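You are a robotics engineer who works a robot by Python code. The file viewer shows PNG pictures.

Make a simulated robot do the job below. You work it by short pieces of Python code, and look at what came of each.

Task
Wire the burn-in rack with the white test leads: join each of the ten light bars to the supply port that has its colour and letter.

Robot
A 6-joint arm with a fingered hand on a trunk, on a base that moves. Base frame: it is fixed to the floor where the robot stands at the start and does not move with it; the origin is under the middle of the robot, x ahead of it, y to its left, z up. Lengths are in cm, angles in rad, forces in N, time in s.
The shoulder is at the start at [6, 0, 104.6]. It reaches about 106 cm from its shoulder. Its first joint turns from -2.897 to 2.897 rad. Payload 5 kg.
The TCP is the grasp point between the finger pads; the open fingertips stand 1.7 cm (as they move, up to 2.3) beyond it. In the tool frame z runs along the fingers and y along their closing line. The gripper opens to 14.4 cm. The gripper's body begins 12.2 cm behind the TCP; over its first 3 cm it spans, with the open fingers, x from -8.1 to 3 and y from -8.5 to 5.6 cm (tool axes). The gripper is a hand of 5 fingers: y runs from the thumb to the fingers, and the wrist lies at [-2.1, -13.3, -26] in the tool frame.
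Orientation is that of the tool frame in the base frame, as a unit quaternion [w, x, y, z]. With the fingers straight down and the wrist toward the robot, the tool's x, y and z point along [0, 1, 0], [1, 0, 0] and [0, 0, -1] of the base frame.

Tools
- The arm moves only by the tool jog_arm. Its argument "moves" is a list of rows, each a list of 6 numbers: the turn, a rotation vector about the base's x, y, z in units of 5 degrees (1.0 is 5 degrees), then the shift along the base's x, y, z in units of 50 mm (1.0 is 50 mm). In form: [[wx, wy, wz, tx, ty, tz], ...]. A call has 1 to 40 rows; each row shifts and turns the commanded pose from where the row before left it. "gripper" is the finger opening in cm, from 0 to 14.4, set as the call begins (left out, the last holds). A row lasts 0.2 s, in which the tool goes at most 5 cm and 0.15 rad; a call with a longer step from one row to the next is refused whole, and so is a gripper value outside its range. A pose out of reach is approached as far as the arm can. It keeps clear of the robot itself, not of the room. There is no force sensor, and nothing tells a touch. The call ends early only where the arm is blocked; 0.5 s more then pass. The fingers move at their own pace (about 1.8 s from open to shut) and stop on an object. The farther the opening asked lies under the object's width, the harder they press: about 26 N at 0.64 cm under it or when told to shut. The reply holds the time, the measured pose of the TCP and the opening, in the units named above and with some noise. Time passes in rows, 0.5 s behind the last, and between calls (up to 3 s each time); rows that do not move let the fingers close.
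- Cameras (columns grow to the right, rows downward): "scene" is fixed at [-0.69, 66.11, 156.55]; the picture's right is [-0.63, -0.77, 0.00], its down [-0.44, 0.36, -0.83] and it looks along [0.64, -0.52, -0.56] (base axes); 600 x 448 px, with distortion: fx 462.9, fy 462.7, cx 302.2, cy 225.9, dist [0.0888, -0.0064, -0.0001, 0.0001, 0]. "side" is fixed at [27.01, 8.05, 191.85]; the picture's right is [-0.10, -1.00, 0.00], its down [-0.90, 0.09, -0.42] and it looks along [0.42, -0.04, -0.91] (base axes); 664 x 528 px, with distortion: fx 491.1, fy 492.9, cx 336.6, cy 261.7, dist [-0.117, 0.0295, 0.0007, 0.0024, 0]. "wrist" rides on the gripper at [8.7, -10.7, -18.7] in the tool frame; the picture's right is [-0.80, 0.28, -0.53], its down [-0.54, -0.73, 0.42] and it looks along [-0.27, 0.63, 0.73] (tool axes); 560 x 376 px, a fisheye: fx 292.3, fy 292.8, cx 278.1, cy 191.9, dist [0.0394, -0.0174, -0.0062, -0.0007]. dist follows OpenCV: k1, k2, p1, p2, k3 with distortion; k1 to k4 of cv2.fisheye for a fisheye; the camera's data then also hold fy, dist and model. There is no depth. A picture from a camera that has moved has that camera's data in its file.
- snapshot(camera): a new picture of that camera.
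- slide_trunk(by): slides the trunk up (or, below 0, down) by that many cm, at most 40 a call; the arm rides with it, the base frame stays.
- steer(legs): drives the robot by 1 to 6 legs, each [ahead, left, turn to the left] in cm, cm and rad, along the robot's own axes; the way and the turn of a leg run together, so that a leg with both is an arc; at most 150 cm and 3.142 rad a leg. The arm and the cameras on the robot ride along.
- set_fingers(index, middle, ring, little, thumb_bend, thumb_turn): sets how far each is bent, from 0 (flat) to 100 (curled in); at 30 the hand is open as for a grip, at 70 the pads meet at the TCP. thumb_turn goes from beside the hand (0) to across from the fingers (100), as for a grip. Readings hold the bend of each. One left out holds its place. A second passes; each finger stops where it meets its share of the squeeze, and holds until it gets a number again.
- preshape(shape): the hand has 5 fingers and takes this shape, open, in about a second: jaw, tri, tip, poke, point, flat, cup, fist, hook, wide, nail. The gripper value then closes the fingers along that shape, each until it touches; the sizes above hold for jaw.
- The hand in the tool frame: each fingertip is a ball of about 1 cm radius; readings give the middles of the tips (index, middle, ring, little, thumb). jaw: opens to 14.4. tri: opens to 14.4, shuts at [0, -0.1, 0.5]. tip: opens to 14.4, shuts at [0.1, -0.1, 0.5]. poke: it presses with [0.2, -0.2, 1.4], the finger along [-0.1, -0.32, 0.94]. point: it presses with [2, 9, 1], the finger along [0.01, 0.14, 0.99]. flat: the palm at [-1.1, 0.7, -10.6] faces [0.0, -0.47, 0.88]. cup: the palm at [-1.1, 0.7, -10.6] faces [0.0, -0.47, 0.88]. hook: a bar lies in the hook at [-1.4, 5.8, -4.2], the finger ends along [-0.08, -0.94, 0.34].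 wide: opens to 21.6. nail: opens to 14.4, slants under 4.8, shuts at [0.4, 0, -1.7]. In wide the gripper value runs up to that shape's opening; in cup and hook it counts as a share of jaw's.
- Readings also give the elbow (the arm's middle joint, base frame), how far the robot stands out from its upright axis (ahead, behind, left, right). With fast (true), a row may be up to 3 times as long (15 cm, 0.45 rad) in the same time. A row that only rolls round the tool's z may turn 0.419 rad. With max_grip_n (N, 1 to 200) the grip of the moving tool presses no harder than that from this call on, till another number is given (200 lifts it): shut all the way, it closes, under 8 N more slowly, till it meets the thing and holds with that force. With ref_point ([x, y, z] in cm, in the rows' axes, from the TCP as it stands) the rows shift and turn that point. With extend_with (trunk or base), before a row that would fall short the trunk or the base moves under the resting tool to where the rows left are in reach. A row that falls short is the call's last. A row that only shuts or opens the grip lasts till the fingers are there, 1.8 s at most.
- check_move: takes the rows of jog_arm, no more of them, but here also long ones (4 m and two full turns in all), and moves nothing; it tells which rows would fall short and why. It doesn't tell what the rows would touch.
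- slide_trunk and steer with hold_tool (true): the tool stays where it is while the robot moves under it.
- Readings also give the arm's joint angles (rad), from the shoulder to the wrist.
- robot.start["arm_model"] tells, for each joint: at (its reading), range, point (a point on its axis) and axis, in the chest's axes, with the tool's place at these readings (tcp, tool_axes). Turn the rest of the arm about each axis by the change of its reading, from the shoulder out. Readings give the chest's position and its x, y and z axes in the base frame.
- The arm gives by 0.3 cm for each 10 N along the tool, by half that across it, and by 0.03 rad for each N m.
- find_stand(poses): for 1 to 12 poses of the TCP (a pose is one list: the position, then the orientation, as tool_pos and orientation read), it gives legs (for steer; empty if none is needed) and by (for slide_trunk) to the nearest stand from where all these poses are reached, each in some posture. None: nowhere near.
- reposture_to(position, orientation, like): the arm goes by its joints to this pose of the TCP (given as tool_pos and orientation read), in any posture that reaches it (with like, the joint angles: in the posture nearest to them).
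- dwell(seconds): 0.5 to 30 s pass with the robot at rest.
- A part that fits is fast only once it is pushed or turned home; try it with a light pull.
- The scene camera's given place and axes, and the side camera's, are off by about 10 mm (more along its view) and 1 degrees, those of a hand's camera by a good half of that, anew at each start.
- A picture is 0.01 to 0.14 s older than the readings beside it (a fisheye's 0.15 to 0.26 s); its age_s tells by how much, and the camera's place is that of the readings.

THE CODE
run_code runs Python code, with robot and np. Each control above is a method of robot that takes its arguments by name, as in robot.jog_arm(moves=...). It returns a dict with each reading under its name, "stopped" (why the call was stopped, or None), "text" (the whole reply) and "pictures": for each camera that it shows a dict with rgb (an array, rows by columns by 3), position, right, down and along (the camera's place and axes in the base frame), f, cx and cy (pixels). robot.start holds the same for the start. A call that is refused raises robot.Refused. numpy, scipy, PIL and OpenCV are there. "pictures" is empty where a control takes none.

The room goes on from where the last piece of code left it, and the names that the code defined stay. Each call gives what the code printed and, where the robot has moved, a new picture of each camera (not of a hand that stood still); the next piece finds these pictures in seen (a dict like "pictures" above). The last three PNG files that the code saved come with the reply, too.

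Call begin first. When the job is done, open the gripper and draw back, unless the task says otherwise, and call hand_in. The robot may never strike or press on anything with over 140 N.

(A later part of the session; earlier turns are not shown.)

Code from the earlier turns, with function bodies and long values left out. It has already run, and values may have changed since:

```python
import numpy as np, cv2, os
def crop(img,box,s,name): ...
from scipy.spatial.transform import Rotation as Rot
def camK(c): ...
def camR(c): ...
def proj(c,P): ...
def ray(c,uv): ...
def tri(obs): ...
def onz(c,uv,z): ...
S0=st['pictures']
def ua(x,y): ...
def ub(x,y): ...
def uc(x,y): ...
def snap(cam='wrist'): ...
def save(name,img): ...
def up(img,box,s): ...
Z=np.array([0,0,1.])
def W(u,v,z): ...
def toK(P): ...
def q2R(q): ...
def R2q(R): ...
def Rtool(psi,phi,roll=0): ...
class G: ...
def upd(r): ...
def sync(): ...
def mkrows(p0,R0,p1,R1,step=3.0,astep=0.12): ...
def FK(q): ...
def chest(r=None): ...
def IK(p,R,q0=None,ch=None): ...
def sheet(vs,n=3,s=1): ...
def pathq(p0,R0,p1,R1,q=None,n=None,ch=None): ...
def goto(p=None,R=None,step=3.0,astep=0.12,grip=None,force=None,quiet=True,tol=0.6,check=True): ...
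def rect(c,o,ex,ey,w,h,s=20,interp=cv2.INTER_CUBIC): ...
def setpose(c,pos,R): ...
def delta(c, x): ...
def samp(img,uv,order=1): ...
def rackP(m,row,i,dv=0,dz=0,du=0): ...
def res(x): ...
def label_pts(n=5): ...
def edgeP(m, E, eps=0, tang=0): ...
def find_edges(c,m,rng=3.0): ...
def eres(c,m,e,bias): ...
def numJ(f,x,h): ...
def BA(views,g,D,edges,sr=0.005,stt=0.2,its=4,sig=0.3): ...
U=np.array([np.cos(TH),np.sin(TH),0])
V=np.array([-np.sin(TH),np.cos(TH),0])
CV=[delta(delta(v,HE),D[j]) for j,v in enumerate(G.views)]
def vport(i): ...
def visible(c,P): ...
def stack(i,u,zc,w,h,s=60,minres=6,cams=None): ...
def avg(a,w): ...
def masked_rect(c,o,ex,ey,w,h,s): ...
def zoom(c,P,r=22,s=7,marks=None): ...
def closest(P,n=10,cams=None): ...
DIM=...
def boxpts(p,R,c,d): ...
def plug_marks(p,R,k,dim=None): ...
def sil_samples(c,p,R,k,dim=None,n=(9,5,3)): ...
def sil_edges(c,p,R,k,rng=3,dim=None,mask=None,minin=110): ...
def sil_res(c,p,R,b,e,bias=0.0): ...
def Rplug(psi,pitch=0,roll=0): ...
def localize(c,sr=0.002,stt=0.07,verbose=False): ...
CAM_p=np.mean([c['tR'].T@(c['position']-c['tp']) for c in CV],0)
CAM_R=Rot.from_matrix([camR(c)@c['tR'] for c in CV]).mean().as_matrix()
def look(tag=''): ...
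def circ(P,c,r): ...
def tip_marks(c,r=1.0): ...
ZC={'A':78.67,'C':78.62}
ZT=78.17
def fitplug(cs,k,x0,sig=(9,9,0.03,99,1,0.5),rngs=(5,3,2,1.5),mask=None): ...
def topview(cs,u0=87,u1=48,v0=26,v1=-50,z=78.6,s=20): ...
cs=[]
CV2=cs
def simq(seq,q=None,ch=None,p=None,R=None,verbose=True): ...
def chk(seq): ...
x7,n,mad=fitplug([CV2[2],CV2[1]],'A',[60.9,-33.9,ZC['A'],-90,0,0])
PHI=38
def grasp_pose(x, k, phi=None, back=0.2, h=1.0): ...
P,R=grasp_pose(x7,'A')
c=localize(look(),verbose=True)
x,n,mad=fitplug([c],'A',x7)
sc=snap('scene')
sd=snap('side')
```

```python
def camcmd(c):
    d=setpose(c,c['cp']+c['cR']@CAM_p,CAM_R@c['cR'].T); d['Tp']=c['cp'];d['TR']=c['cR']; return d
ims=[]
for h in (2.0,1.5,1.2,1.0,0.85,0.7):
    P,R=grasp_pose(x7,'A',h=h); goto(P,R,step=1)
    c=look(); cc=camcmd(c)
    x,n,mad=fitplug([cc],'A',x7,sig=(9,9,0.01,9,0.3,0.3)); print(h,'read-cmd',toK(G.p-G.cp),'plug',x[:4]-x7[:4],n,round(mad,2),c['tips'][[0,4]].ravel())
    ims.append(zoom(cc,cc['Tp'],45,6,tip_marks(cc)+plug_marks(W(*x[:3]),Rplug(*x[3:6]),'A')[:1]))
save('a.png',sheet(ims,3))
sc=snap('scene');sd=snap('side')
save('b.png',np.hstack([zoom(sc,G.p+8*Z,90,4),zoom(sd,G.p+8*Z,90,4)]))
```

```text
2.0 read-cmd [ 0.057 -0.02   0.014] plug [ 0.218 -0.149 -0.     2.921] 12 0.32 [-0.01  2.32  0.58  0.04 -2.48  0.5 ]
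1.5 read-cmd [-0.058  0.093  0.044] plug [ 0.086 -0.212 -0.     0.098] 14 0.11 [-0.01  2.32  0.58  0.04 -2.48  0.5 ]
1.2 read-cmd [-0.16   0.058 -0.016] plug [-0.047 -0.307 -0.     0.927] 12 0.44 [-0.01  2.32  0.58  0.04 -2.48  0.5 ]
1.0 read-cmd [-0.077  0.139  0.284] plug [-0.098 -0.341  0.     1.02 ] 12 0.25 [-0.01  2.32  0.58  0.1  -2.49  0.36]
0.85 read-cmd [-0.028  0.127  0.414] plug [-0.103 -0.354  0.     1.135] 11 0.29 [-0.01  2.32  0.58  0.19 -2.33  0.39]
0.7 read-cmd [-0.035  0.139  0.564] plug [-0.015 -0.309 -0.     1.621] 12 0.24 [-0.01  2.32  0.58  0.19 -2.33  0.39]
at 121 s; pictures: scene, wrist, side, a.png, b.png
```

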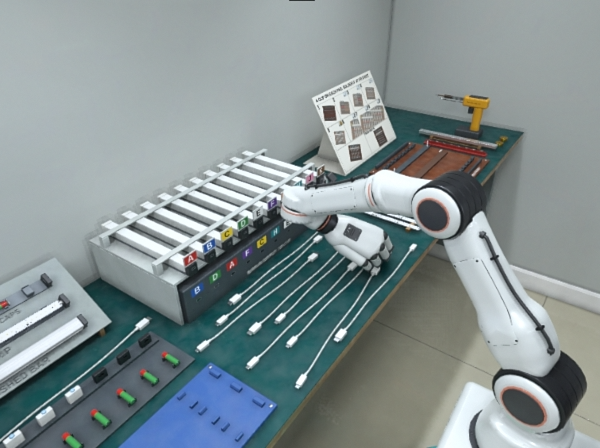

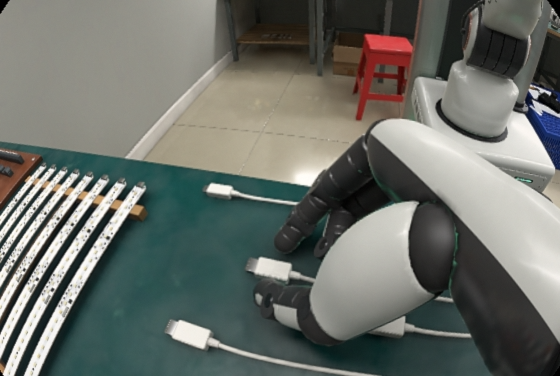

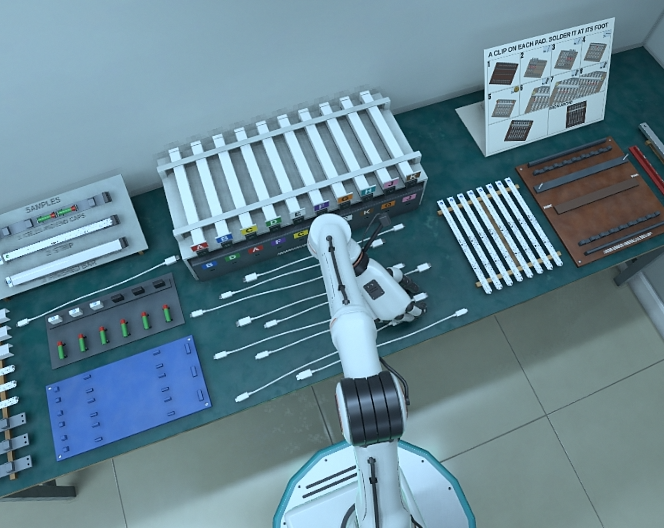

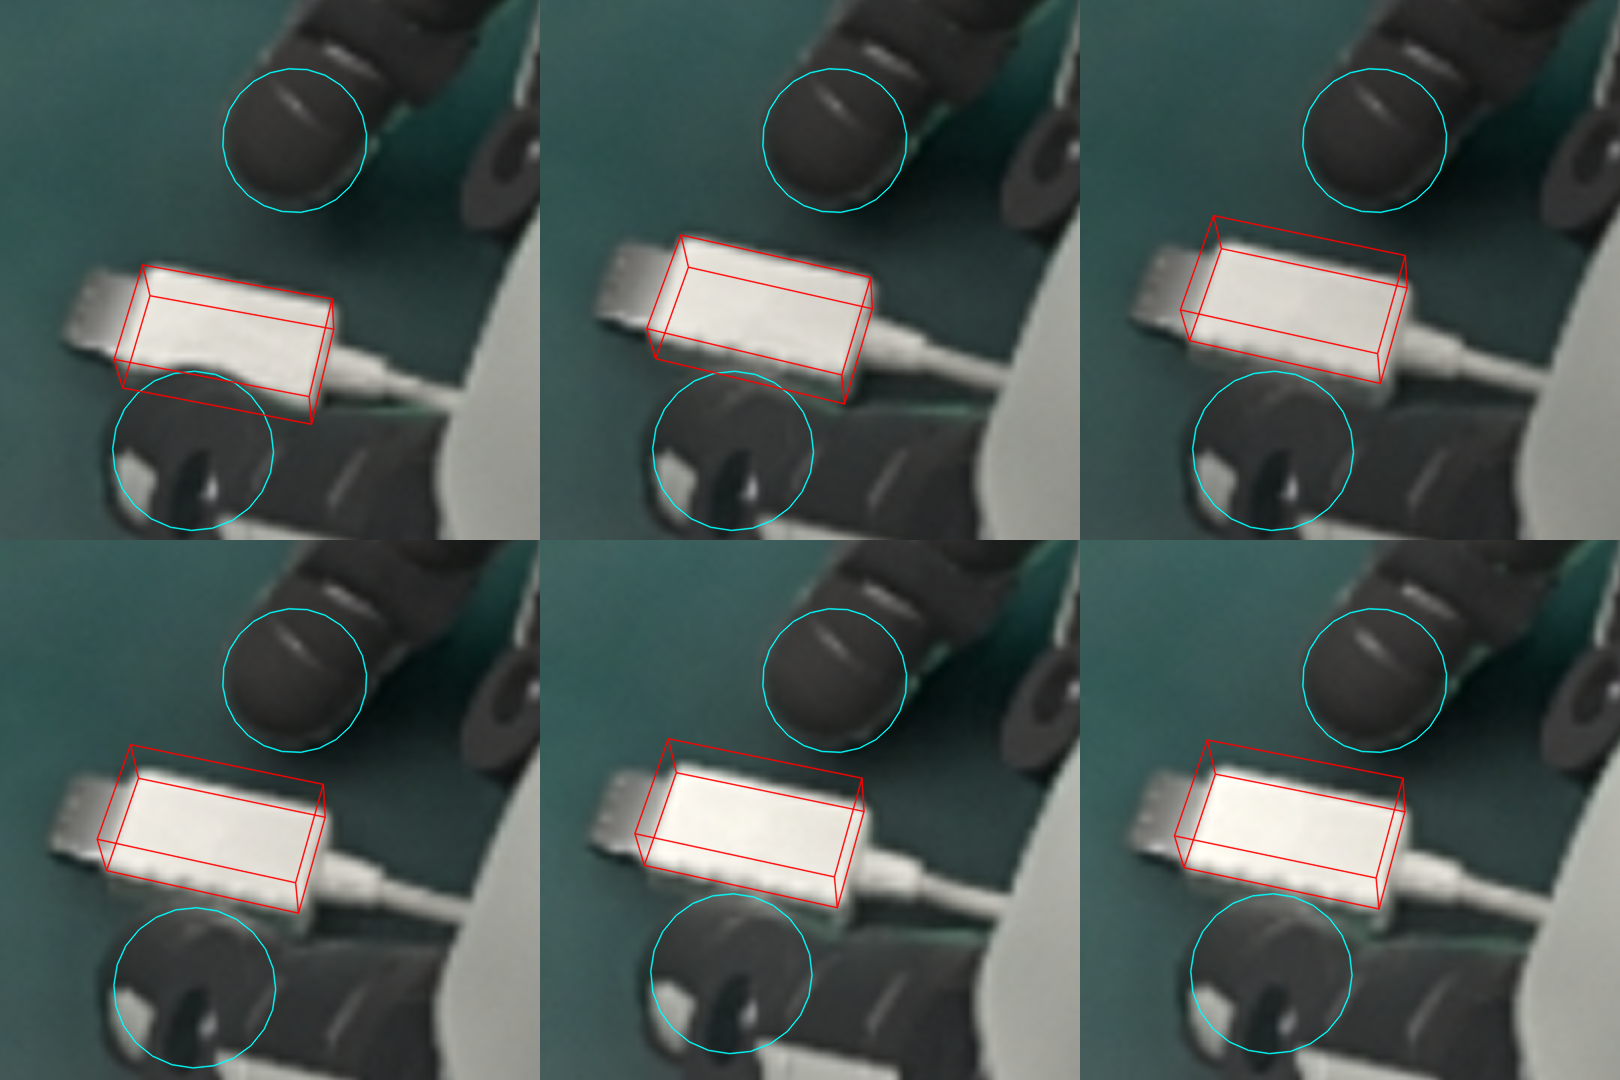

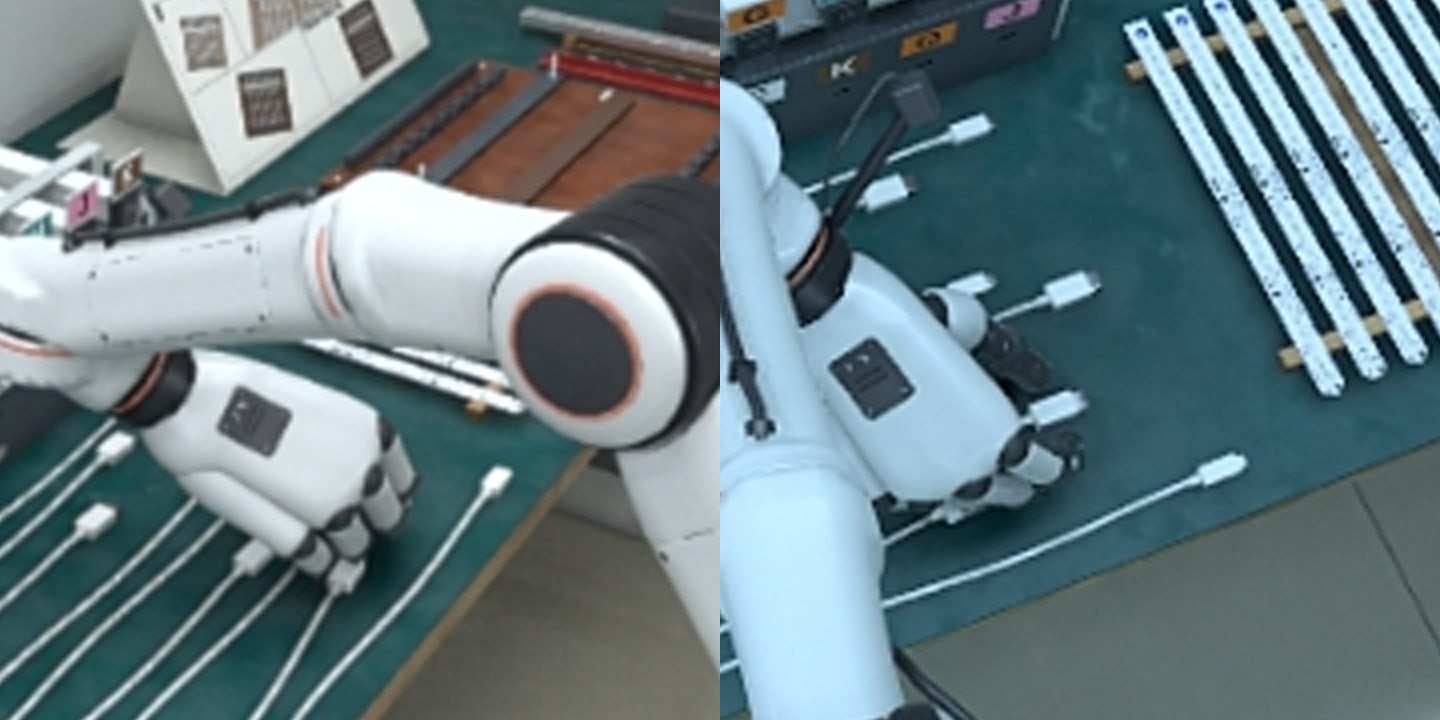

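```python
def grip(w,force=None,n=1):
    kw={'gripper':float(w)}
    if force: kw['max_grip_n']=float(force)
    r=upd(robot.jog_arm(moves=[[0]*6]*n,**kw)); return r
def shot(c=None,r=45,s=6,marks=None):
    c=c or look(); cc=camcmd(c); print('gw',c['gw'],'tips',c['tips'][[0,4]].ravel(),'read-cmd',toK(c['tp']-c['cp']))
    return zoom(cc,cc['Tp'],r,s,marks or [])
ims=[]
P,R=grasp_pose(x7,'A',h=1.1,back=0.1); goto(P+0.5*Z,R,step=1); goto(P+0.15*U,R,step=1); ims.append(shot())
grip(0,8,3); ims.append(shot())
grip(0,20,3); ims.append(shot())
goto(G.cp+1.0*Z,step=0.5); ims.append(shot())
goto(G.cp+3.0*Z,step=0.8); ims.append(shot())
save('a.png',sheet(ims,3))
```

```text
gw 2.84 tips [-0.01  2.32  0.58  0.01 -2.49  0.38] read-cmd [-0.132  0.131  0.104]
gw 1.07 tips [ 0.18  1.24  0.48  0.11 -1.68  0.37] read-cmd [-0.106  0.031  0.004]
gw 0.45 tips [ 0.18  1.24  0.48  0.36 -0.93  0.4 ] read-cmd [-0.075  0.033  0.394]
gw 0.08 tips [ 0.17  0.91  0.42  0.2  -0.69  0.4 ] read-cmd [-0.071  0.125 -0.116]
gw 0.06 tips [ 0.23  0.77  0.46  0.13 -0.74  0.34] read-cmd [-0.083  0.004 -0.136]
at 127 s; pictures: scene, wrist, side, a.png
```

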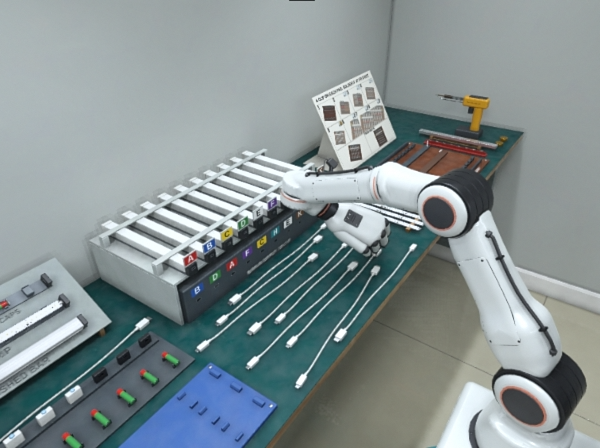

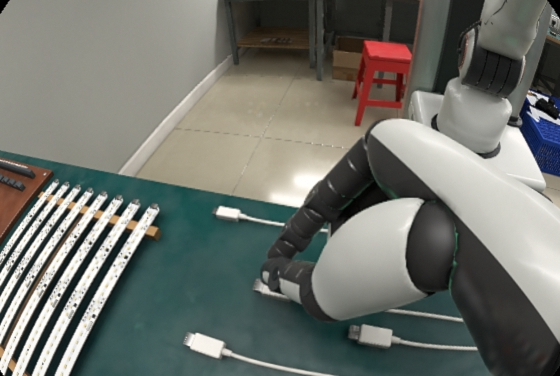

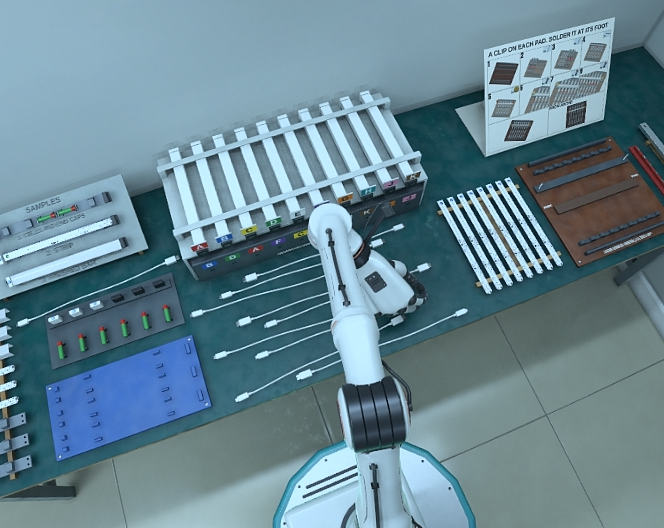

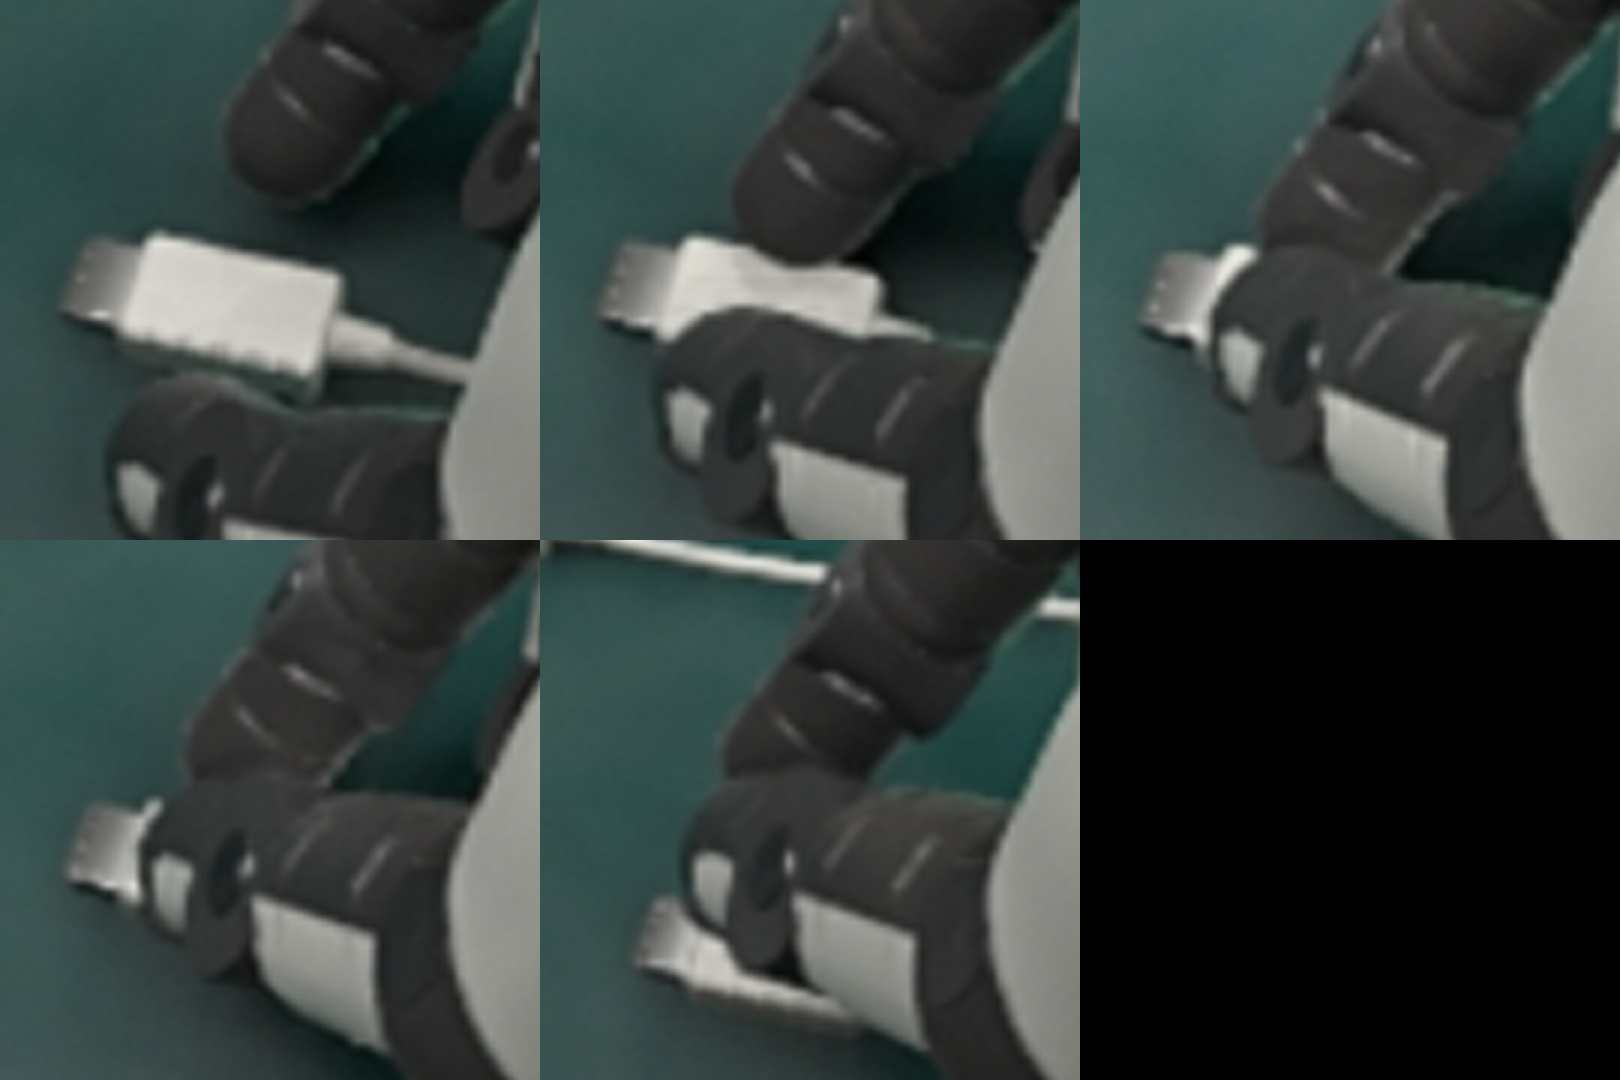

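```python
goto(G.cp+10*Z,grip=1.6); goto(W(60,-25,105),Rtool(0,25)); 
sd=S0['side']; Pv=sd['position']+27*sd['along']
xv=-np.array(sd['along']); zv=-np.array(sd['down']); Rv=np.c_[xv,np.cross(zv,xv),zv]; Rv=Rot.from_matrix(Rv).as_matrix()
print(Pv); 
for q0 in ([0,0,0,1,0,0.5,0],[0,0,0,1,-1.5,1,1.5],[0,0,0,1,1.5,-1,-1.5],[0,-0.2,0,1,-1.5,1,-2]):
    print(IK(Pv,Rv,q0))
simq([(W(55,-10,125),Rtool(0,40)),(Pv,Rv)])
```

```text
[ 38.326   6.935 167.361]
(array([ 1.921, -0.837,  0.   ,  0.947,  0.492,  1.365,  1.367]), np.float64(6.577680498013662e-14))
(array([-1.22 , -0.183,  0.   ,  0.947, -3.116,  2.198,  1.624]), np.float64(1.9653799297357058e-14))
(array([-1.22 , -0.183,  0.   ,  0.947,  1.576, -2.198,  0.033]), np.float64(2.372681600330838e-14))
(array([-1.22 , -0.183,  0.   ,  0.947, -3.116,  2.198, -4.659]), np.float64(2.6144592854462356e-10))
[ 55. -10. 125.] [-0.322 -0.425  0.     1.497 -1.484  1.979  1.264] E 0.00 marg 0.74 q6min 1.40 wrist [ 36.679   3.3   143.567]
[ 38.817  -3.192 167.361] [-1.22  -0.183  0.     0.947 -3.116  2.198  1.624] E 0.00 marg -0.25 q6min 2.02 wrist [ 22.244  17.239 154.507]
at 133 s; pictures: scene, wrist, side
```

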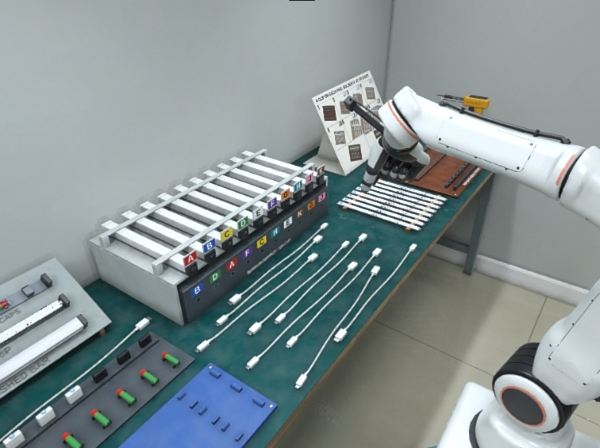

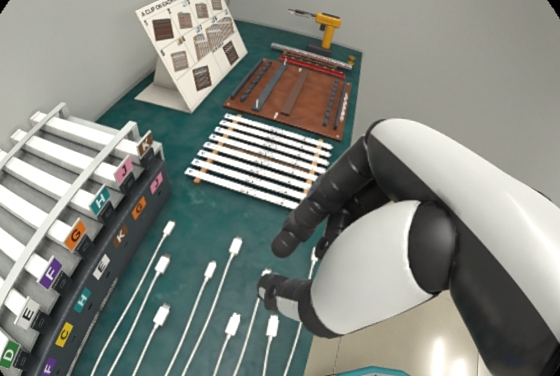

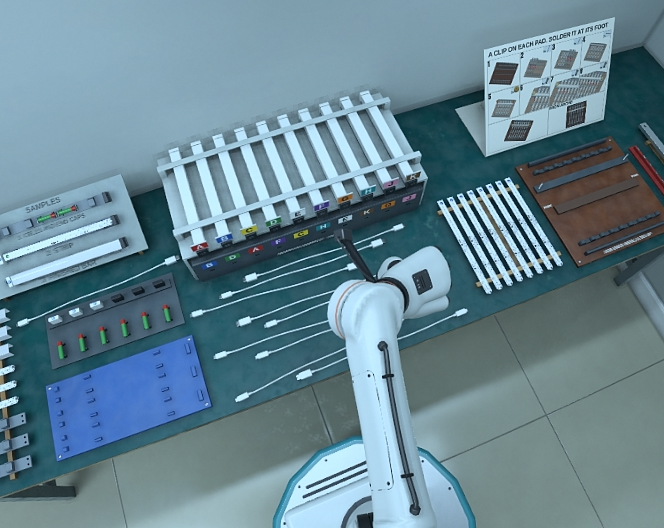

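```python
Pv=sd['position']+29*sd['along']
good=None
for a in (-20,-40,20,-60,40):
    Ra=Rot.from_rotvec(xv*np.radians(a)).as_matrix()@Rv
    print(a); seq=[(W(55,-10,125),Rtool(0,40)),(Pv,Ra)]
    if simq(seq) and good is None: good=seq
if good:
    print(chk(good))
    for P,R in good: goto(P,R,quiet=False)
    ims=[]
    def sideshot():
        c=snap('side'); print(G.last['shape'],G.last['grip_width'],G.last['fingertips'],G.last['bend']); return c
    SS=[sideshot()]
    upd(robot.preshape(shape='nail')); grip(1.6); SS.append(sideshot())
    save('a.png',np.hstack([up(c['rgb'],(170,120,500,450),2.7) for c in SS]))
```

```text
-20
[ 55. -10. 125.] [-0.322 -0.425  0.     1.497 -1.484  1.979  1.264] E 0.00 marg 0.74 q6min 1.40 wrist [ 36.679   3.3   143.567]
[ 39.606  -3.488 165.547] [-1.008  0.123  0.     0.574 -3.314  2.389  1.495] E 0.00 marg -0.48 q6min 2.05 wrist [ 31.071  22.566 155.269]
-40
[ 55. -10. 125.] [-0.322 -0.425  0.     1.497 -1.484  1.979  1.264] E 0.00 marg 0.74 q6min 1.40 wrist [ 36.679   3.3   143.567]
[ 39.606  -3.488 165.547] [-0.842  0.387  0.     0.205 -4.754  3.861  0.112] E 3.75 marg -1.89 q6min 2.08 wrist [ 40.238  25.01  158.854]
20
[ 55. -10. 125.] [-0.322 -0.425  0.     1.497 -1.484  1.979  1.264] E 0.00 marg 0.74 q6min 1.40 wrist [ 36.679   3.3   143.567]
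[ 39.606  -3.488 165.547] [-1.381 -0.483  0.     1.275 -2.866  1.969  1.728] E 0.00 marg -0.00 q6min 1.97 wrist [ 17.093   8.817 151.438]
-60
[ 55. -10. 125.] [-0.322 -0.425  0.     1.497 -1.484  1.979  1.264] E 0.00 marg 0.74 q6min 1.40 wrist [ 36.679   3.3   143.567]
[ 39.606  -3.488 165.547] [-0.685  0.436  0.     0.205 -3.79   2.691  1.165] E 8.56 marg -1.53 q6min 2.10 wrist [ 49.429  23.979 163.018]
40
[ 55. -10. 125.] [-0.322 -0.425  0.     1.497 -1.484  1.979  1.264] E 0.00 marg 0.74 q6min 1.40 wrist [ 36.679   3.3   143.567]
[ 39.606  -3.488 165.547] [-1.785 -0.66   0.     1.329 -2.836  1.854  1.521] E 0.00 marg 0.03 q6min 1.85 wrist [ 13.969  -0.83  151.655]
at 133 s; pictures: none, as the robot has not moved
```

```python
cands=[]
qm=np.array([-0.322,-0.425,0,1.497,-1.484,1.979,1.264])
for px,py in ((336,130),(500,130),(520,260),(450,380),(336,260)):
    d=ray(sd,[px,py])[0]; Pv=sd['position']+31*d
    for a in (0,25,50,75,100):
        xv=-d; zv=-np.array(sd['down']); zv=zv-xv*(zv@xv); zv/=np.linalg.norm(zv); Ra=Rot.from_rotvec(xv*np.radians(a)).as_matrix()@np.c_[xv,np.cross(zv,xv),zv]
        Q,E,m=pathq(W(55,-10,125),Rtool(0,40),Pv,Ra,qm,n=10)
        if E<0.05 and m>0.1: cands.append((m,Pv,Ra)); print(px,py,a,round(m,2),Q[-1],toK(Pv+Ra@np.array([-2.1,-13.3,-26])))
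```

```text
336 130 0 0.15 [-0.71  -0.237  0.     1.162 -2.716  1.764  2.369] [ 34.128  12.833 149.798]
336 130 25 0.33 [-0.465 -0.548  0.     1.44  -2.211  0.994  2.677] [ 27.55    2.236 147.736]
336 130 50 0.74 [ 0.529 -0.579  0.     1.403  1.414  0.391  0.064] [ 24.823 -10.022 149.188]
336 130 75 0.8 [ 1.    -0.26   0.     1.037  1.506  1.292 -0.158] [ 26.459 -21.645 153.883]
500 130 0 0.39 [-0.288 -0.516  0.     1.423 -2.474  1.231  2.544] [ 29.98    0.36  147.747]
500 130 25 0.72 [ 0.616 -0.632  0.     1.418  0.808  0.085  0.561] [ 21.947  -9.273 149.328]
500 130 50 0.77 [ 1.4   -0.354  0.     1.086  1.518  1.211 -0.16 ] [ 17.962 -20.159 154.371]
520 260 50 0.68 [ 2.136 -0.365  0.     1.02   1.513  1.852 -0.059] [  8.207 -15.605 156.065]
450 380 75 0.11 [ 2.193 -0.009  0.     0.469  1.46   2.386  0.059] [  4.595 -19.61  160.612]
336 260 25 0.12 [-1.353 -0.581  0.     1.392 -2.738  1.867  1.809] [ 16.966   6.195 149.496]
336 260 50 0.5 [-1.354 -0.779  0.     1.391 -2.158  1.394  1.739] [ 14.537  -6.174 150.451]
336 260 75 0.77 [ 1.431 -0.422  0.     1.161  1.407  1.735  0.029] [ 17.129 -18.154 153.548]
336 260 100 0.51 [ 1.207  0.041  0.     0.547  1.355  1.978 -0.012] [ 24.256 -27.499 158.205]
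at 133 s; pictures: none, as the robot has not moved
```

```python
_,Pv,Ra=cands[4]
goto(W(55,-10,125),Rtool(0,40)); goto(Pv,Ra,quiet=False)
def sideshot():
    c=snap('side'); print(G.last['shape'],G.last['grip_width'],np.array(G.last['fingertips'])[[0,4]].ravel(),G.last['bend']); c['tips']=np.array(G.last['fingertips']); return c
SS=[sideshot()]
upd(robot.preshape(shape='nail')); grip(1.6); SS.append(sideshot())
upd(robot.preshape(shape='tri')); grip(1.6); SS.append(sideshot())
upd(robot.preshape(shape='jaw')); grip(1.6); SS.append(sideshot())
def toolrect(c,s=45): return rect(c,G.p+G.R@np.array([0,-9,-12]),G.R[:,1],G.R[:,2],18,16,s)
save('a.png',sheet([toolrect(c) for c in SS],2))
```

```text
at [ 54.143 -10.158 127.22 ] err [ 11.569   4.738 -42.113] ang [33.503 79.36   8.186] q [-0.384 -0.454  0.     1.504 -1.576  1.993  1.307]
t: 135.9
tool_pos: [54.93, 4.16, 127.22]
orientation: [-0.031, 0.919, 0.119, 0.375]
grip_width: 1.73
shape: tip
bend: [65.0, 93.0, 95.0, 96.0, 65.0, 100.0]
fingertips: [[0.1, 1.76, 0.48], [-1.3, -0.53, -6.66], [-3.51, -1.0, -7.9], [-5.26, -1.1, -8.82], [-0.04, -1.99, 0.36]]
joint angles: [-0.384, -0.454, 0.0, 1.504, -1.576, 1.993, 1.307]
elbow: [6.26, -7.82, 120.25]
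out of reach, approached as far as the arm can: row 1 (row 1: the arm would meet the robot's body; short by 0.5 cm and 0.017 rad)
joints allow a turn about the tool's z of: [0.873, 0.0]
trunk travel left (down, up): [-27.5, 31.5]
robot x, y, heading: [9.57, -2.03, 0.287]
stands out: [47.3, 31.9, 31.9, 31.9]
chest position: [9.77, -2.25, 86.62]
chest axes: [[0.9599, 0.2804, 0.0001], [-0.2804, 0.9599, -0.0003], [-0.0002, 0.0003, 1.0]]
Traceback (most recent call last):
  File "code26", line 2, in <module>
    goto(W(55,-10,125),Rtool(0,40)); goto(Pv,Ra,quiet=False)
                                     ~~~~^^^^^^^^^^^^^^^^^^^
  File "code8", line 30, in goto
    print(r['text']); sync(); raise RuntimeError('off target %s %s'%(toK(e),ea))
                              ^^^^^^^^^^^^^^^^^^^^^^^^^^^^^^^^^^^^^^^^^^^^^^^^^^
RuntimeError: off target [ 11.569   4.738 -42.113] [0.207 1.489 0.143]
at 136 s; pictures: scene, wrist, side
```

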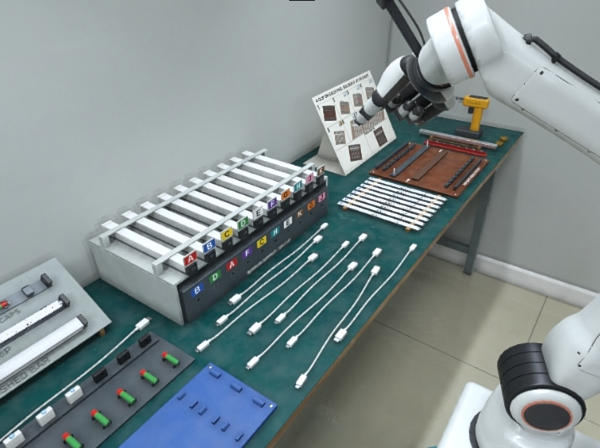

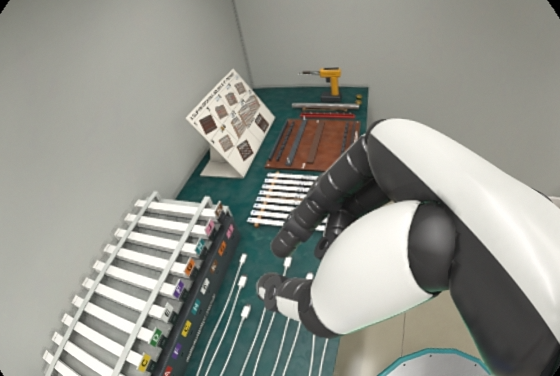

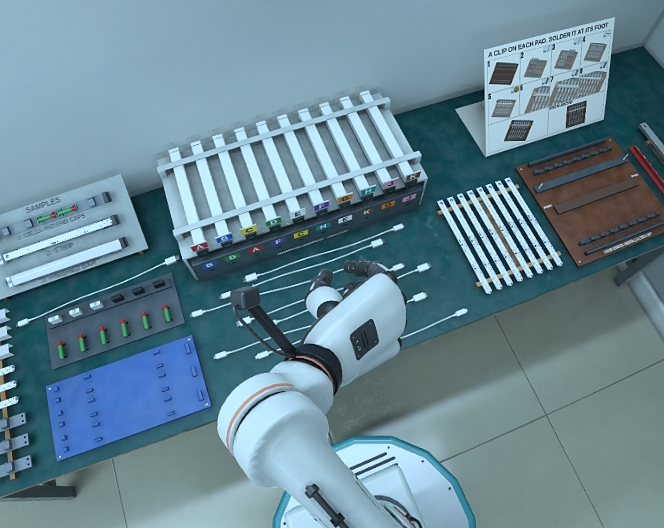

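```python
def goto(p=None,R=None,step=3.0,astep=0.12,grip=None,force=None,quiet=True,tol=0.7,check=True):
    p=G.cp.copy() if p is None else np.array(p,float); R=G.cR if R is None else R
    rows=mkrows(G.cp,G.cR,p,R,step,astep)
    if check and (np.linalg.norm(p-G.cp)>2.5 or np.abs(R-G.cR).max()>0.05):
        Q,E,m=pathq(G.cp,G.cR,p,R)
        if E>0.05 or m<0.03 or np.abs(Q[:,5]).min()<0.12:
            raise RuntimeError('path bad E=%.2f margin=%.2f q6min=%.2f q_end=%s'%(E,m,np.abs(Q[:,5]).min(),Q[-1]))
        t=robot.check_move(moves=mkrows(G.cp,G.cR,p,R,4,0.14))['text']
        if not t.startswith('every row is in reach'): raise RuntimeError('check: '+t)
    kw={}
    if grip is not None: kw['gripper']=float(grip)
    if force is not None: kw['max_grip_n']=float(force)
    for i in range(0,len(rows),40):
        r=upd(robot.jog_arm(moves=rows[i:i+40],**kw)); kw={}
        if r['stopped'] or 'out of reach' in r['text']:
            print('MSG',r['stopped'],r['text']); sync(); raise RuntimeError('stopped')
    G.cp=p;G.cR=R
    e=G.p-p; ea=Rot.from_matrix(G.R@R.T).as_rotvec()
    if not quiet: print('at',toK(G.p),'err',toK(e),'ang',np.degrees(toK(ea)),'q',np.array(r['joint angles']))
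    if np.linalg.norm(e)>tol or np.linalg.norm(ea)>0.06:
        print(r['text']); raise RuntimeError('off target %s %s'%(toK(e),ea))
    return r
seq=[(W(62,-16,135),Rtool(0,80)),(Pv,Ra)]
print(simq(seq),chk(seq))
for P,R in seq: goto(P,R,quiet=False)
def sideshot():
    c=snap('side'); print(G.last['shape'],G.last['grip_width'],np.array(G.last['fingertips'])[[0,4]].ravel(),G.last['bend']); c['tips']=np.array(G.last['fingertips']); return c
SS=[sideshot()]
upd(robot.preshape(shape='nail')); grip(1.6); SS.append(sideshot())
upd(robot.preshape(shape='tri')); grip(1.6); SS.append(sideshot())
upd(robot.preshape(shape='jaw')); grip(1.6); SS.append(sideshot())
def toolrect(c,s=45): return rect(c,G.p+G.R@np.array([0,-9,-12]),G.R[:,1],G.R[:,2],18,16,s)
save('a.png',sheet([toolrect(c) for c in SS],2))
```

```text
[ 62. -16. 135.] [-0.061 -0.56   0.     1.755 -1.31   1.039  2.124] E 0.00 marg 0.81 q6min 1.04 wrist [ 36.03   -2.7   137.447]
[ 42.574 -14.896 169.333] [-0.285 -0.515  0.     1.423 -2.472  1.23   2.546] E 0.00 marg 0.39 q6min 1.07 wrist [ 29.98    0.36  147.747]
True would fall short: row 1, 2, 3, 4, 5 (row 1: the arm would meet the robot's body; short by 6.3 cm and 0.314 rad; the last pose is in reach with the trunk moved by -5.0 cm; with extend_with the robot looks for a place from which the rows are in reach)
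fingertips at the last pose, as now bent (base frame): [[45.0, -5.0, 170.3], [40.7, -3.4, 164.0], [41.1, -3.7, 161.6], [41.4, -4.3, 159.7], [45.8, -1.6, 169.0]]
Traceback (most recent call last):
  File "code27", line 25, in <module>
    for P,R in seq: goto(P,R,quiet=False)
                    ~~~~^^^^^^^^^^^^^^^^^
  File "code27", line 9, in goto
    if not t.startswith('every row is in reach'): raise RuntimeError('check: '+t)
                                                  ^^^^^^^^^^^^^^^^^^^^^^^^^^^^^^^
RuntimeError: check: would fall short: row 1, 2, 3, 4, 5 (row 1: the arm would meet the robot's body; short by 2.5 cm and 0.122 rad; the last pose is in reach with the trunk moved by -10.0 cm; with extend_with the robot looks for a place from which the rows are in reach)
fingertips at the last pose, as now bent (base frame): [[65.1, -0.9, 135.0], [57.4, -0.6, 134.9], [55.7, -0.6, 132.9], [54.6, -0.8, 131.4], [64.0, 2.6, 134.9]]
at 136 s; pictures: scene, wrist, side
```

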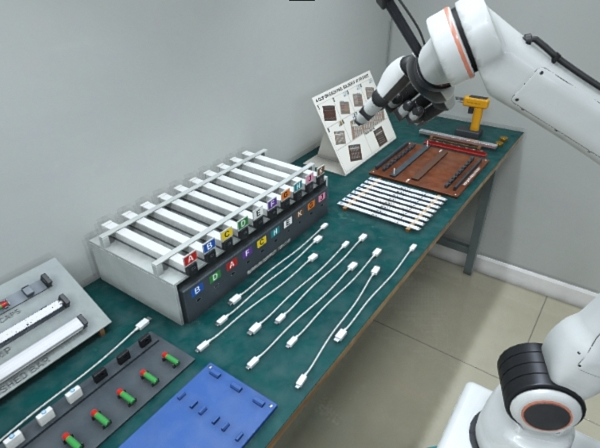

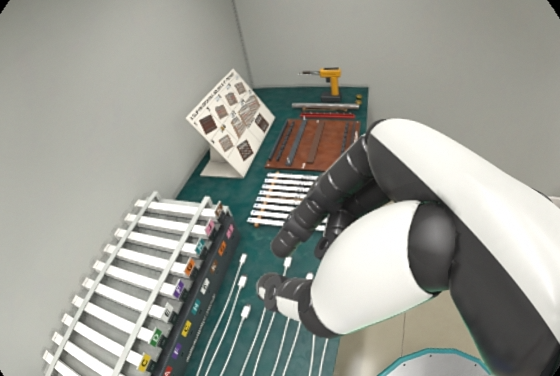

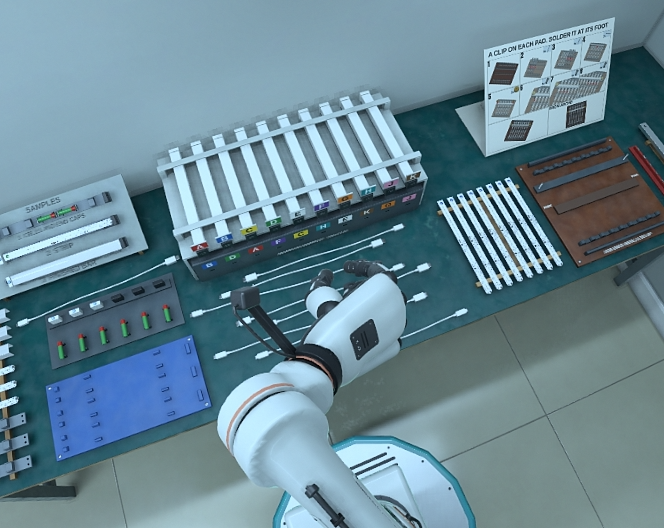

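```python
_,Pv,Ra=cands[0]
seq=[(W(68,-10,130),Rtool(0,50)),(Pv,Ra)]
print(simq(seq),chk(seq))
for P,R in seq: goto(P,R,quiet=False)
def sideshot():
    c=snap('side'); print(G.last['shape'],G.last['grip_width'],np.array(G.last['fingertips'])[[0,4]].ravel(),G.last['bend']); c['tips']=np.array(G.last['fingertips']); return c
SS=[sideshot()]
upd(robot.preshape(shape='nail')); grip(1.6); SS.append(sideshot())
upd(robot.preshape(shape='tri')); grip(1.6); SS.append(sideshot())
upd(robot.preshape(shape='jaw')); grip(1.6); SS.append(sideshot())
def toolrect(c,s=45): return rect(c,G.p+G.R@np.array([0,-9,-12]),G.R[:,1],G.R[:,2],18,16,s)
save('a.png',sheet([toolrect(c) for c in SS],2))
```

```text
[ 68. -10. 130.] [-0.217 -0.152  0.     1.229 -1.348  1.699  1.447] E 0.00 marg 0.95 q6min 1.70 wrist [ 46.733   3.3   145.104]
[ 46.839  -6.16  168.1  ] [-0.707 -0.236  0.     1.162 -2.714  1.762  2.371] E 0.00 marg 0.15 q6min 1.67 wrist [ 34.128  12.833 149.798]
True every row is in reach
fingertips at the last pose, as now bent (base frame): [[47.1, 4.4, 168.6], [42.7, 7.1, 162.8], [43.2, 7.6, 160.3], [43.6, 7.6, 158.5], [47.4, 8.1, 168.4]]
at [ 68.318 -10.022 129.83 ] err [ 0.318 -0.022 -0.17 ] ang [-0.124  0.248  0.066] q [-0.218 -0.148  0.     1.229 -1.347  1.698  1.445]
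at [ 47.004  -6.077 168.24 ] err [0.165 0.082 0.14 ] ang [-0.318  0.098  0.147] q [-0.703 -0.234  0.     1.157 -2.705  1.747  2.375]
tip 1.73 [ 0.1   1.76  0.48 -0.04 -1.99  0.36] [65.0, 93.0, 95.0, 96.0, 65.0, 100.0]
nail 1.63 [ 0.47  1.67 -1.79  0.22 -1.78 -1.87] [73.0, 93.0, 96.0, 96.0, 51.0, 100.0]
tri 1.47 [ 1.23  1.81  0.66  0.01 -1.89  0.37] [65.0, 66.0, 95.0, 96.0, 65.0, 100.0]
jaw 1.52 [ 1.05  1.4   0.54  0.09 -1.59  0.32] [68.0, 66.0, 66.0, 65.0, 66.0, 100.0]
at 153 s; pictures: scene, wrist, side, a.png
```

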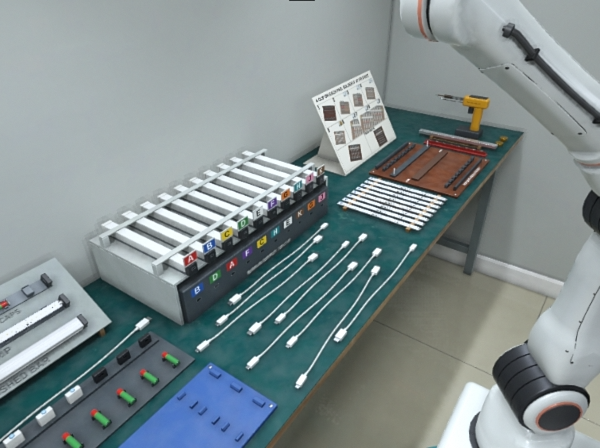

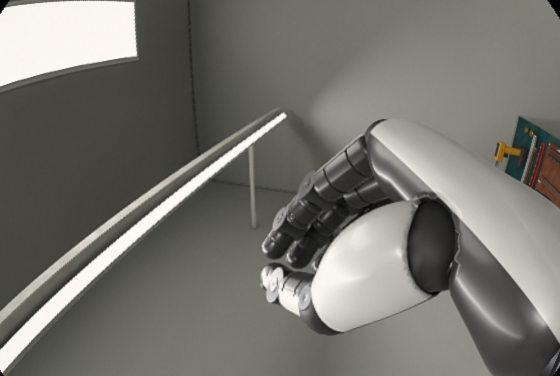

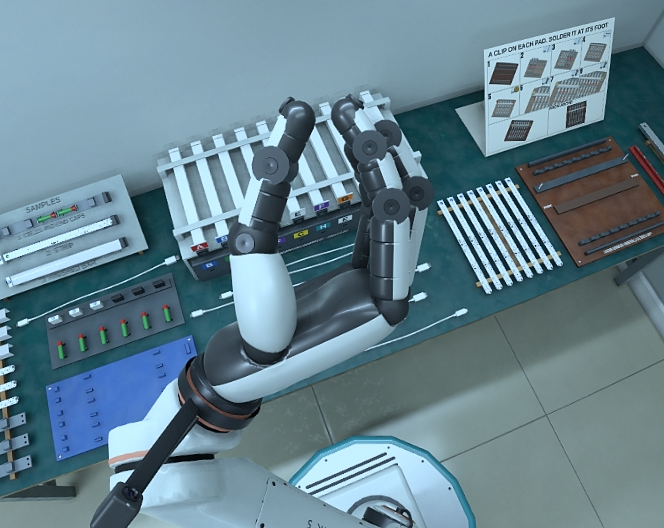

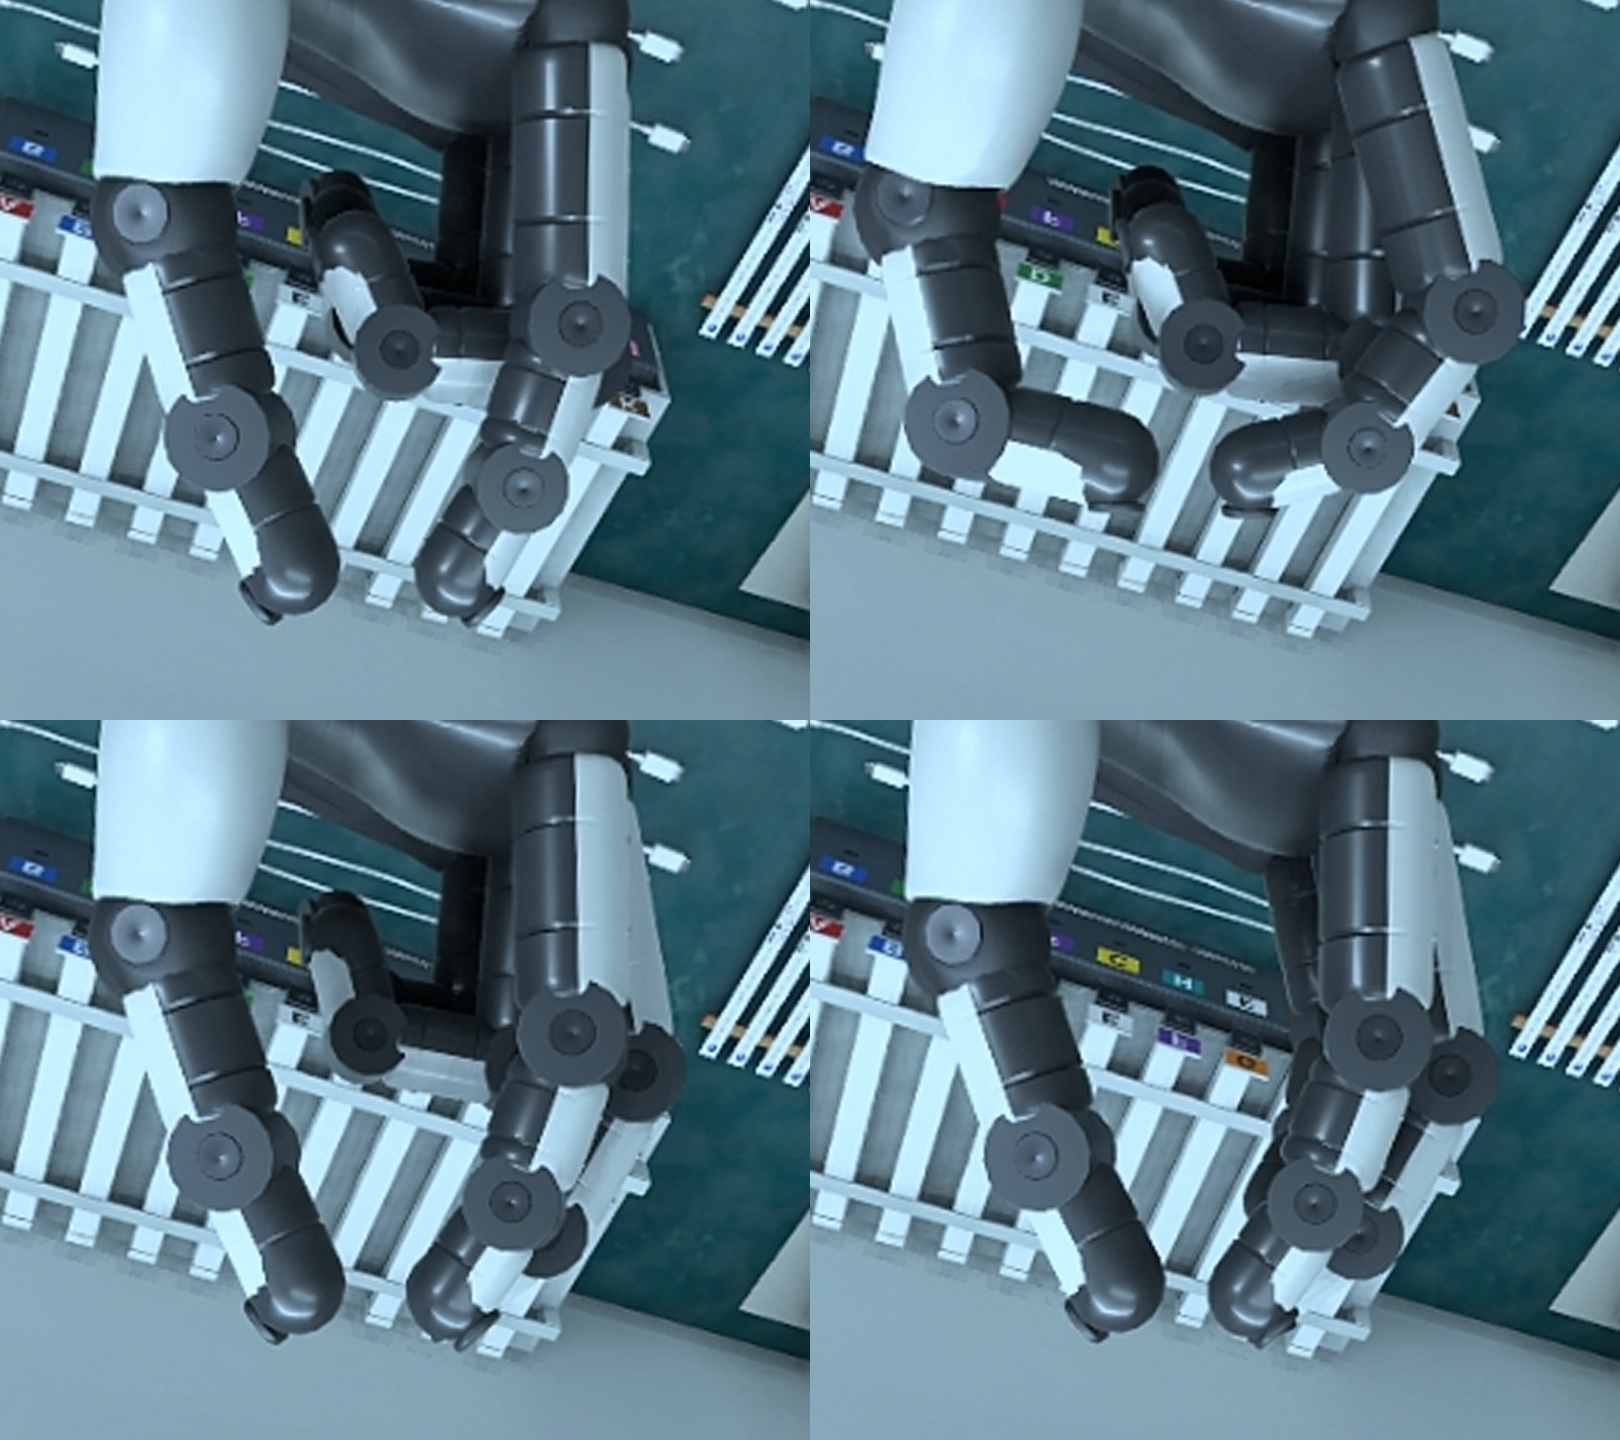

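```python
upd(robot.preshape(shape='nail')); grip(1.6)
R0=G.cR.copy();P0=G.cp.copy()
done=[]
for ang in (-45,-80):
    Rn=R0@Rot.from_rotvec([0,0,np.radians(ang)]).as_matrix()
    try:
        goto(P0,Rn,quiet=False); c=sideshot(); c['p']=G.p.copy();c['R']=G.R.copy(); done.append(c)
    except RuntimeError as e: print(e)
ims=[]
for c in done:
    d=c['position']-c['p']; d/=np.linalg.norm(d); ez=c['R'][:,2]; ex=np.cross(ez,d); ex/=np.linalg.norm(ex); print('view dir in tool',c['R'].T@d,'ex',c['R'].T@ex)
    ims.append(rect(c,c['p']-10*ex-14*ez,ex,ez,20,16,42))
if ims: save('a.png',np.hstack(ims))
```

```text
path bad E=0.00 margin=-0.09 q6min=1.47 q_end=[-0.401 -0.39   0.     1.489 -2.955  1.468  2.276]
path bad E=0.00 margin=-0.34 q6min=1.14 q_end=[-0.091 -0.5    0.     1.618 -3.206  1.138  2.363]
at 157 s; pictures: scene, wrist, side
```

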